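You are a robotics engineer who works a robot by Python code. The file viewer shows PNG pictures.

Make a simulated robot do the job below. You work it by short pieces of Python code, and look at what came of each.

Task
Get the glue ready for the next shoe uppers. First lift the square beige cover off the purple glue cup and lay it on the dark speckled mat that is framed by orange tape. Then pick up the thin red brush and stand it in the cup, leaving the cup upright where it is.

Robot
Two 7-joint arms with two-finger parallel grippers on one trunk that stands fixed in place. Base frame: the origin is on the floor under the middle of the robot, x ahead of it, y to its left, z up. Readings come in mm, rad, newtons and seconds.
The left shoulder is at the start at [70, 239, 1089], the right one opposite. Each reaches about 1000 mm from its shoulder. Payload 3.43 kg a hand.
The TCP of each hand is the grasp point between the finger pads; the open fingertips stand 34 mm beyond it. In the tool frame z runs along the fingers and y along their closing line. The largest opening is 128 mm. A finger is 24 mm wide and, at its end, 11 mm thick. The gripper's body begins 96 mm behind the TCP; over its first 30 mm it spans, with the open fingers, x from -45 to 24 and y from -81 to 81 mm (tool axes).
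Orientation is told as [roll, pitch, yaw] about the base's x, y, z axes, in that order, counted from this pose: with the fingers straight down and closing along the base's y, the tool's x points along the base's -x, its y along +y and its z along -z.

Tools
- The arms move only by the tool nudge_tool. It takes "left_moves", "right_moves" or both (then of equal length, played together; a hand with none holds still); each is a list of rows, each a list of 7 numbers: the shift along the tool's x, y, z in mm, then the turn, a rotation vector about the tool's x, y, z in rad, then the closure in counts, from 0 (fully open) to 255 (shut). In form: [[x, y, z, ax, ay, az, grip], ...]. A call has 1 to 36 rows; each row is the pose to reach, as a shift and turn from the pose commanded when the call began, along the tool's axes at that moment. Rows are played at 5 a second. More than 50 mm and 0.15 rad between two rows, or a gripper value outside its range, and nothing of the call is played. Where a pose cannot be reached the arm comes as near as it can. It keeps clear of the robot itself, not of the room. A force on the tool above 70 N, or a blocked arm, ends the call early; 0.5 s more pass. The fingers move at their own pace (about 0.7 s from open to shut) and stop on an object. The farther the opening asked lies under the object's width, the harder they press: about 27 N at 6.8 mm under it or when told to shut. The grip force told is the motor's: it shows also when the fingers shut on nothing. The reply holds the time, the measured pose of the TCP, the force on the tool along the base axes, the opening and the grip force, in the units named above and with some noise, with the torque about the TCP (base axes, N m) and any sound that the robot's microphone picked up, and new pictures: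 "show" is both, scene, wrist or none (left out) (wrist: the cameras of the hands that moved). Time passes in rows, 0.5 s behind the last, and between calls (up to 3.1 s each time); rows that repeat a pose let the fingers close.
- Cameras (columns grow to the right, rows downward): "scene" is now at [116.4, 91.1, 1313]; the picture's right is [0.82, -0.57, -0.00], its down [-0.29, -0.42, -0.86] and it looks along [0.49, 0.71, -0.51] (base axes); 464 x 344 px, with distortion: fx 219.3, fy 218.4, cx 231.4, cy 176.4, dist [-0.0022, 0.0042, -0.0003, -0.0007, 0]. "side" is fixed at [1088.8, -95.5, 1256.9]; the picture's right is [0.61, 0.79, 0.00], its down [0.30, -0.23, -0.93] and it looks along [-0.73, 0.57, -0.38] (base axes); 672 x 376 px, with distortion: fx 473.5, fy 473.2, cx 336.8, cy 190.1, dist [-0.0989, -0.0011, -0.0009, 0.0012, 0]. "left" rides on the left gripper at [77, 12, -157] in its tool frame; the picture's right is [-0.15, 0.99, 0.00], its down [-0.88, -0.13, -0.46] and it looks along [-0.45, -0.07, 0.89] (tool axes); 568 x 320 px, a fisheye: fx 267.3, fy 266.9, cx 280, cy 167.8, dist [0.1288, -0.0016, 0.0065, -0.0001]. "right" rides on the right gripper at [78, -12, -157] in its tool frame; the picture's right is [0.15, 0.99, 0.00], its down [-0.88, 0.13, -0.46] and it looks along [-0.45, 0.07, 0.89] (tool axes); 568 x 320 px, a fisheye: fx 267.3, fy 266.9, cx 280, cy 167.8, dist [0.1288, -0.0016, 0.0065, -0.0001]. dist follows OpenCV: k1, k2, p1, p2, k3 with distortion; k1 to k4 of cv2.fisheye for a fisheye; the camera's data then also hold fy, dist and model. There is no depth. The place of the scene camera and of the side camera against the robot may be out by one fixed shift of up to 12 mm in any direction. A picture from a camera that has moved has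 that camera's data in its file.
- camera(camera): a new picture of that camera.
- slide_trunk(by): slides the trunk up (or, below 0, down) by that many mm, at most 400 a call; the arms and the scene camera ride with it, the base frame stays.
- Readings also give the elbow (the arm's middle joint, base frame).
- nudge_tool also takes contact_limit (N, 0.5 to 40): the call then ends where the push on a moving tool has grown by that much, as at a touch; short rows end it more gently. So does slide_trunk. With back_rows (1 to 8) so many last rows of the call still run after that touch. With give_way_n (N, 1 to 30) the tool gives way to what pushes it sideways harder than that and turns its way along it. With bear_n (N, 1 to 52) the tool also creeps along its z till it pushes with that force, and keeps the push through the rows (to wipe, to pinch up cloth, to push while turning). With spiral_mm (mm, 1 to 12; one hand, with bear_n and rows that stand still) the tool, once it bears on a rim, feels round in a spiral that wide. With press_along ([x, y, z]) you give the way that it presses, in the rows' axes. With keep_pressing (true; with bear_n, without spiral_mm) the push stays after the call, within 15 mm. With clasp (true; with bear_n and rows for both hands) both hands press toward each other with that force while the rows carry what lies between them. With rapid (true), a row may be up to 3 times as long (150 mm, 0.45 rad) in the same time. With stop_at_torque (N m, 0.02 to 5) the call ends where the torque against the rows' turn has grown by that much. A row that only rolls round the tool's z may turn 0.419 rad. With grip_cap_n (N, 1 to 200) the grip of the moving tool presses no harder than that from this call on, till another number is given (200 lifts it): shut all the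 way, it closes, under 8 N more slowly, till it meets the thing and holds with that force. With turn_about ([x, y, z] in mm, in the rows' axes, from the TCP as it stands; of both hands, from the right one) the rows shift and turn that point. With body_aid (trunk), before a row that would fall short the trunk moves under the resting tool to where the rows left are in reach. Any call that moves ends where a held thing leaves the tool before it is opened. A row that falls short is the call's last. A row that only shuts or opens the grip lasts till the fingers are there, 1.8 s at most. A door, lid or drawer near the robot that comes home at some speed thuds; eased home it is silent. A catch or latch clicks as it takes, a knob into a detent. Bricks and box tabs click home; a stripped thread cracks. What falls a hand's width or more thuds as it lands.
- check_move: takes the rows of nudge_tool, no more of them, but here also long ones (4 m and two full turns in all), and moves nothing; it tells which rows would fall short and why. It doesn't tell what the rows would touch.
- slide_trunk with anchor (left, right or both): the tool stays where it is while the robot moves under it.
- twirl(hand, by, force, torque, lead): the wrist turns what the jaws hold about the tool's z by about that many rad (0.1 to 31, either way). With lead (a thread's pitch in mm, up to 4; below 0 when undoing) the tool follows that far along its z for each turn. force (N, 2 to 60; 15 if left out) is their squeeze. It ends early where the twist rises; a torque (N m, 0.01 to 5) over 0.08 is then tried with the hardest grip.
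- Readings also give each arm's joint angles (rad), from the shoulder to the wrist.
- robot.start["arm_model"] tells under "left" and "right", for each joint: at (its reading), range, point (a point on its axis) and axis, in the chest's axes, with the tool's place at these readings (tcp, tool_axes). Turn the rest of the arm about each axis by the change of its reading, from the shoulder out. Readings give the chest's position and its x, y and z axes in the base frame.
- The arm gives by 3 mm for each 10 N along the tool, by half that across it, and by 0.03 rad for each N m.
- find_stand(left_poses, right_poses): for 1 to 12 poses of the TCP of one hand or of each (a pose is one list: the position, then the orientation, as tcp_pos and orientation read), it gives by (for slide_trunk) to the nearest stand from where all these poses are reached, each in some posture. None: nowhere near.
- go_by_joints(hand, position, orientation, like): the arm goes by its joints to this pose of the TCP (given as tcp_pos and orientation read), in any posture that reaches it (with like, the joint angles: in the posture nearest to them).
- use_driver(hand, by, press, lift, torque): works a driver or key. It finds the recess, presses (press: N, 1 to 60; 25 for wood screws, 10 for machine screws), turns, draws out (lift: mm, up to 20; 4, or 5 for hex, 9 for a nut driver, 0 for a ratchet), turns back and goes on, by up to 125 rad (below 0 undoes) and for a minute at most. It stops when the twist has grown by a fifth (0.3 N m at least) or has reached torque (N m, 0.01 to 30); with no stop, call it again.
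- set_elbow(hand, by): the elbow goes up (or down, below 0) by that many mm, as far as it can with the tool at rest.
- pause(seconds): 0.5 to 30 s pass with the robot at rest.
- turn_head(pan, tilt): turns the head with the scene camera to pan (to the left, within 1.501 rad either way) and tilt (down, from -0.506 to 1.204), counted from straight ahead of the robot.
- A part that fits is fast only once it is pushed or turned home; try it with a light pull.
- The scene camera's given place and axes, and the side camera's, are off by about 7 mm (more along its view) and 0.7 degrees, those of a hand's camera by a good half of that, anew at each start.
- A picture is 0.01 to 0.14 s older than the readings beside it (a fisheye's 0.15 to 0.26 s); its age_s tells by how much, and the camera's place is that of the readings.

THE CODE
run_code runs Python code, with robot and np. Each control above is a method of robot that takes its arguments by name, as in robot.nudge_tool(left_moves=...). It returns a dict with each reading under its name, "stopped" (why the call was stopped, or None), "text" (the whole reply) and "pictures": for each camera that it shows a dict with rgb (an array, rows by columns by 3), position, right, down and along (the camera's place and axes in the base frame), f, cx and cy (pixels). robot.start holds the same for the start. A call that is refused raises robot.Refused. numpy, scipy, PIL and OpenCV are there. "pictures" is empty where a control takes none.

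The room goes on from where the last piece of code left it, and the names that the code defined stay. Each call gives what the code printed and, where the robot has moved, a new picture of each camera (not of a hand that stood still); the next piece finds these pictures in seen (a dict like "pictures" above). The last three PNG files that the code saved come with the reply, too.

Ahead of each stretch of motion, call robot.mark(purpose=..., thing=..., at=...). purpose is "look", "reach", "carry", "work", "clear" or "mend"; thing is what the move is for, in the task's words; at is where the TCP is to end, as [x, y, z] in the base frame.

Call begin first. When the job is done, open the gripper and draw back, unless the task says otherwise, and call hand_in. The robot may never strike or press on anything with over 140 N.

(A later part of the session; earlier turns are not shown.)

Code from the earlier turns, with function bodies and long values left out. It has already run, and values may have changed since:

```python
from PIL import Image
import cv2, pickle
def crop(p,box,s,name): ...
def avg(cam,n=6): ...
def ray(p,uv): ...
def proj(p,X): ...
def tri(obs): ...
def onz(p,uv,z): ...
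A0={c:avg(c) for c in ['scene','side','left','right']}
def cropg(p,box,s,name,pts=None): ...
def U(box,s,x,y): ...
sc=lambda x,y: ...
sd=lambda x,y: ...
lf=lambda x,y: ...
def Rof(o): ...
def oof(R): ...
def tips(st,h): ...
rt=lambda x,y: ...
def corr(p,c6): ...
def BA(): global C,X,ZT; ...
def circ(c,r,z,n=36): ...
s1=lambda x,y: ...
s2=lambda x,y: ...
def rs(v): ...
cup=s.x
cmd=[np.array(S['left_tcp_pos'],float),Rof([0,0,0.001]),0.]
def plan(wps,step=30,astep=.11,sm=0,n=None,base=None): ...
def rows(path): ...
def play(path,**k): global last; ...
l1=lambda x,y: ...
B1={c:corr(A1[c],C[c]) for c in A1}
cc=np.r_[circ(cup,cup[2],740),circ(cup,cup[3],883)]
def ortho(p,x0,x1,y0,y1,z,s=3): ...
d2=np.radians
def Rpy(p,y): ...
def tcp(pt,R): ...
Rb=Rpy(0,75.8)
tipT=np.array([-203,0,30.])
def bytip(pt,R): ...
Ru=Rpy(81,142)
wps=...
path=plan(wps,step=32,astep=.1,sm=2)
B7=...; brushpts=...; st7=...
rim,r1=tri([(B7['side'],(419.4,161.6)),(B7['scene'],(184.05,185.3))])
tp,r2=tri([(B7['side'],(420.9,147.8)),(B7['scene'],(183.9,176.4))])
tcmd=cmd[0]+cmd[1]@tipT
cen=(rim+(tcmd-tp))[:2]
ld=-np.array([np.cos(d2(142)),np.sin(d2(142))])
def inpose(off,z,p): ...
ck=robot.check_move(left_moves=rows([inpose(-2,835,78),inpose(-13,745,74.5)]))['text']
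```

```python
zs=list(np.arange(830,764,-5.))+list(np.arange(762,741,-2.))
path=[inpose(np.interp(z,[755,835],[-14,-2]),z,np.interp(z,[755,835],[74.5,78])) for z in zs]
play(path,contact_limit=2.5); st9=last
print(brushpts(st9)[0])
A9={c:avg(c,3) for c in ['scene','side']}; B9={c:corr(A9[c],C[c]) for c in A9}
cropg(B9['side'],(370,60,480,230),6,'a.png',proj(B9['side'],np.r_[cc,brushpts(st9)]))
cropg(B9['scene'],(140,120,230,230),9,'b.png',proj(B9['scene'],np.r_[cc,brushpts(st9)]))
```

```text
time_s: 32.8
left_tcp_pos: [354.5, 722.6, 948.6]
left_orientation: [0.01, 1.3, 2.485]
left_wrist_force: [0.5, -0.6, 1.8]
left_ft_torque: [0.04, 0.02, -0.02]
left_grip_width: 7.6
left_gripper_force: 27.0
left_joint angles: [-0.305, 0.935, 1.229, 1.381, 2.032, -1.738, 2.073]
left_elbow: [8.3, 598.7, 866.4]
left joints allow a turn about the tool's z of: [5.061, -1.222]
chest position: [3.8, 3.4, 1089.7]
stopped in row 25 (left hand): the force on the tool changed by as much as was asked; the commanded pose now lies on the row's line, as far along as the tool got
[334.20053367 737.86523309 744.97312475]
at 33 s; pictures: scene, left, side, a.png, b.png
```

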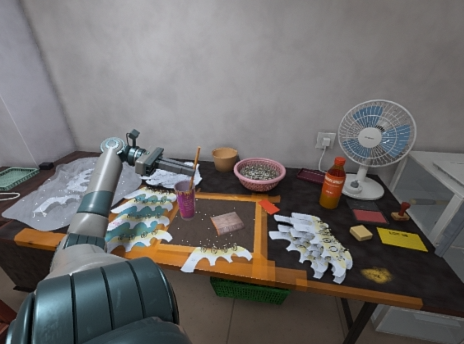

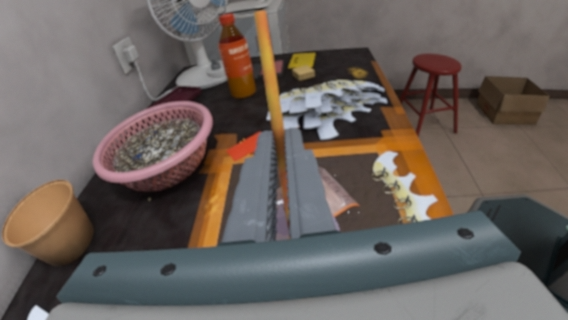

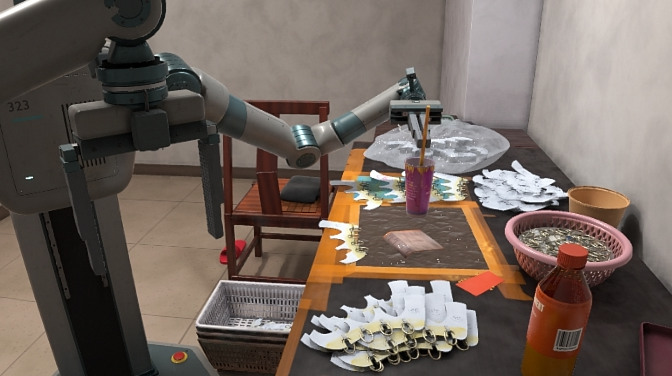

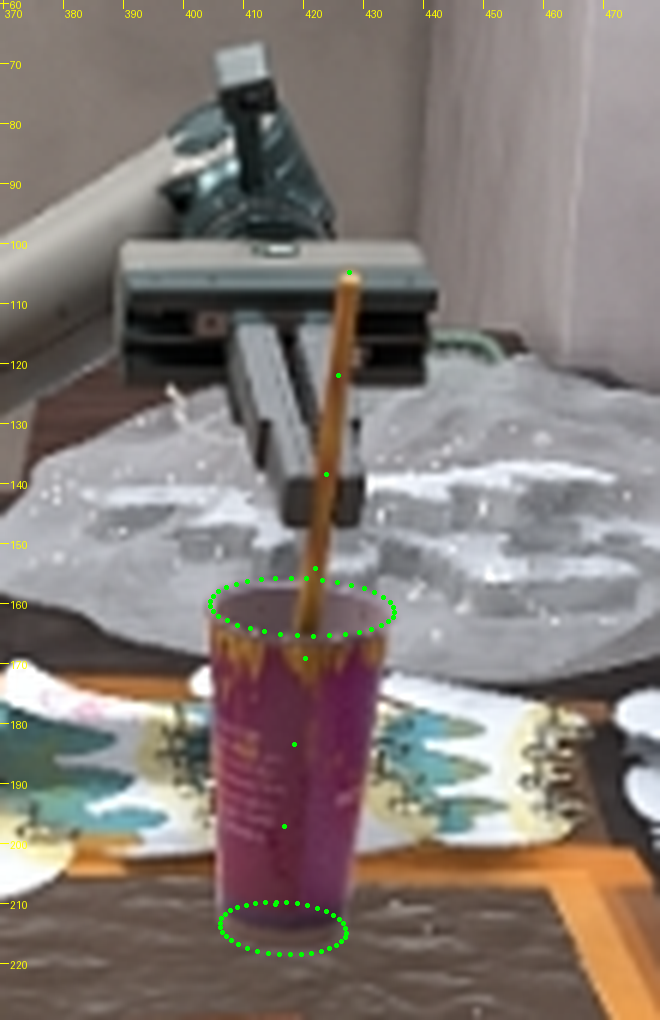

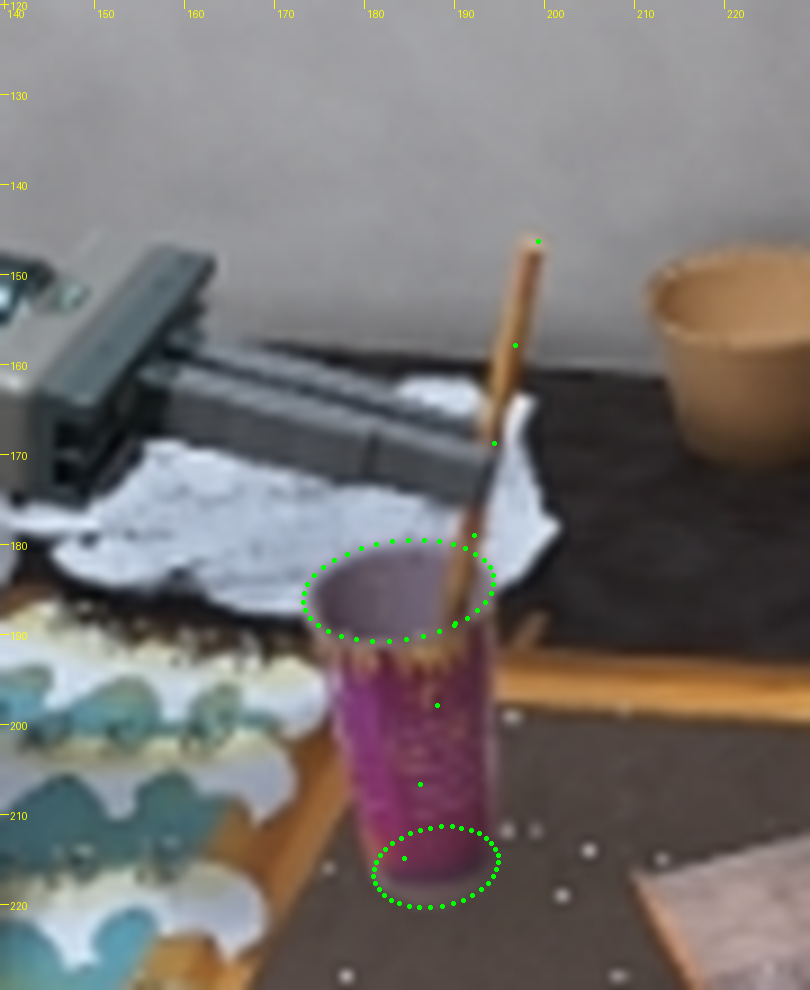

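```python
p0=cmd[0].copy(); R9=cmd[1].copy()
end=p0-R9[:,2]*95+[0,0,70]
path=[(p0,R9,225),(p0,R9,200),(p0,R9,170)]+plan([(p0-R9[:,2]*35,R9,110),(end,R9,0)],step=26,sm=1,base=[p0,R9,170])
ck=robot.check_move(left_moves=rows(path))['text']; print(ck)
if 'every row is in reach' in ck:
    robot.mark(purpose='clear',thing='thin red brush',at=end.round(1).tolist())
    play(path)
    AA={c:avg(c,3) for c in ['scene','side']}; BB={c:corr(AA[c],C[c]) for c in AA}
    cropg(BB['side'],(320,85,530,310),5,'a.png',proj(BB['side'],cc))
    cropg(BB['scene'],(140,130,310,280),7,'b.png',proj(BB['scene'],cc))
    Image.fromarray(np.vstack([A0['side']['rgb'],AA['side']['rgb'],cv2.absdiff(A0['side']['rgb'],AA['side']['rgb'])])).save('c.png')
```

```text
every row is in reach
time_s: 36.6
left_tcp_pos: [281.3, 778.3, 1044.7]
left_orientation: [-0.01, 1.299, 2.471]
left_wrist_force: [0.5, 0.7, 0.0]
left_ft_torque: [-0.03, -0.01, 0.01]
left_grip_width: 127.6
left_gripper_force: 0.1
left_joint angles: [-0.599, 1.114, 1.532, 1.168, 2.187, -1.859, 2.063]
left_elbow: [-15.9, 636.6, 957.1]
left joints allow a turn about the tool's z of: [5.061, -1.047]
chest position: [3.0, 2.2, 1087.7]
at 37 s; pictures: scene, left, side, a.png, b.png, c.png
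```

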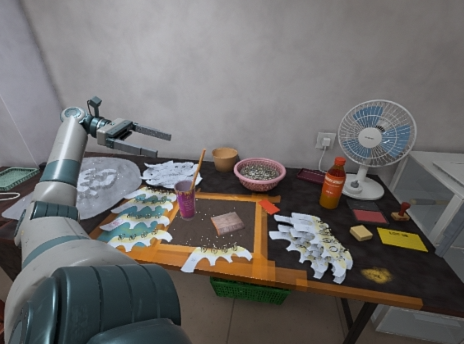

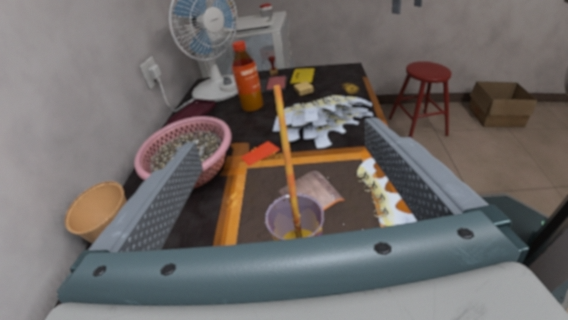

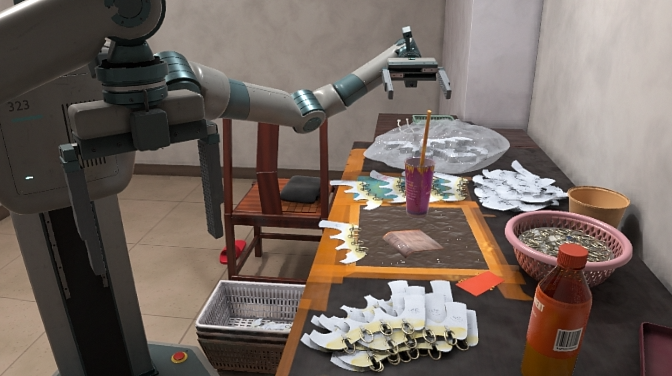

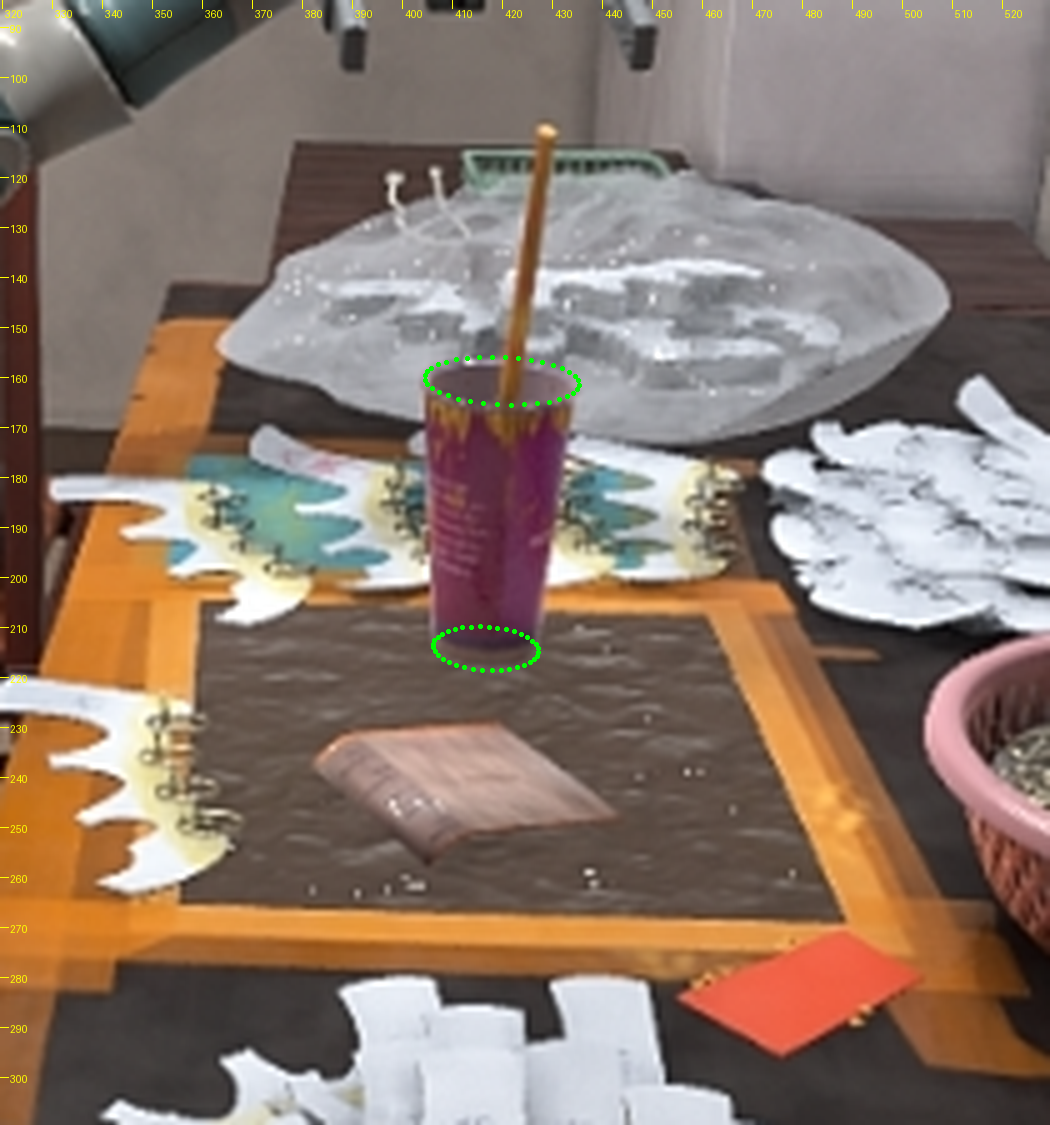

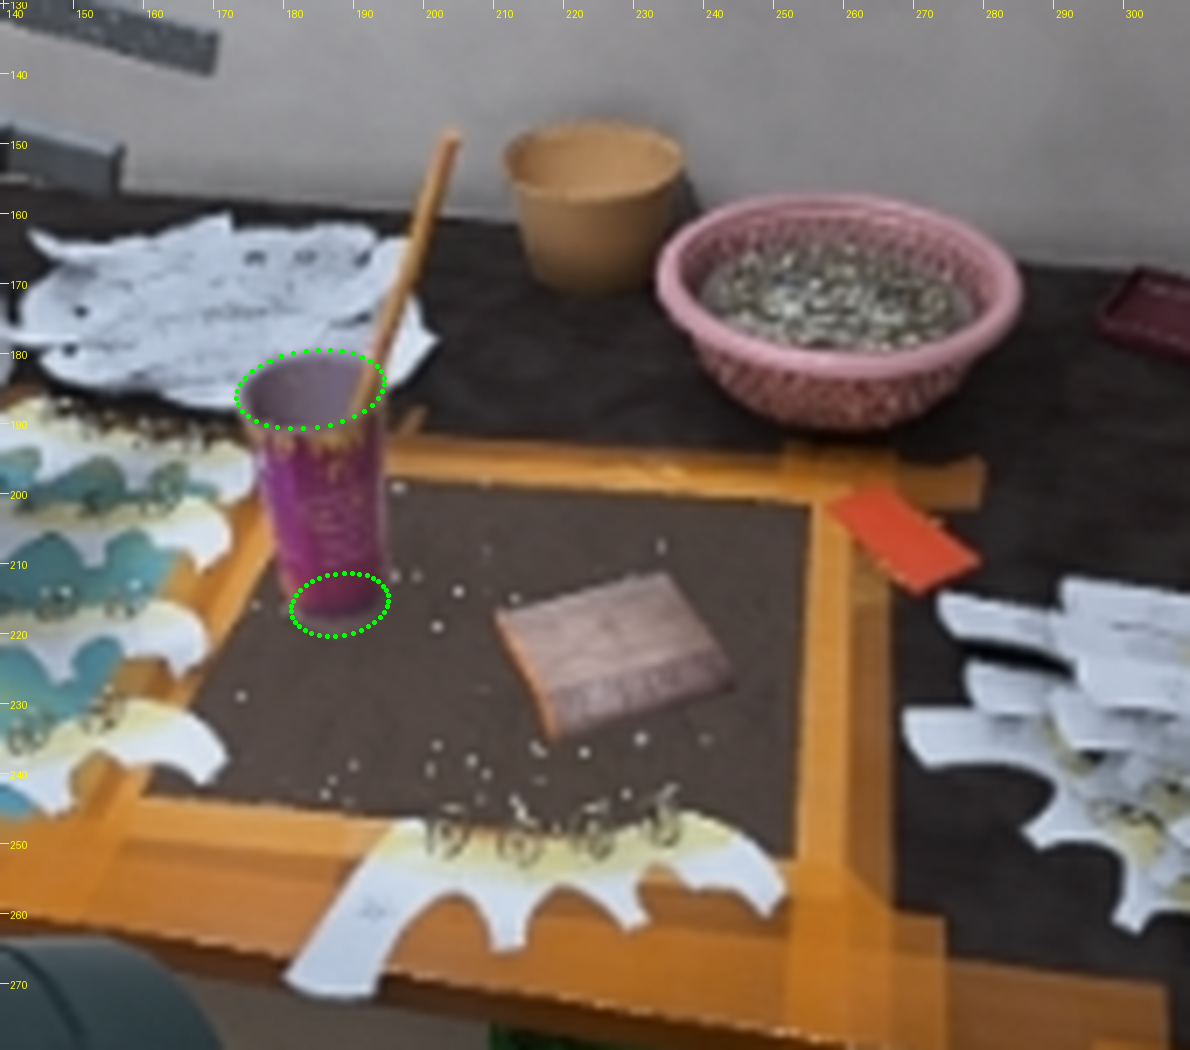

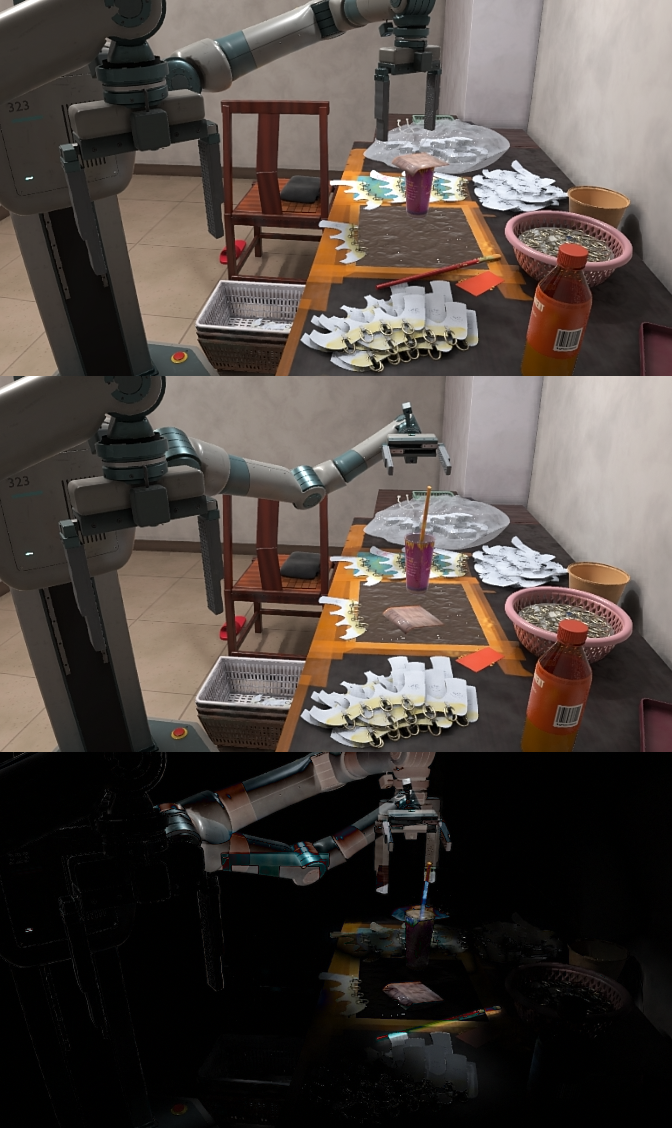

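Request:
hand_in()

```text
Handed in.
```

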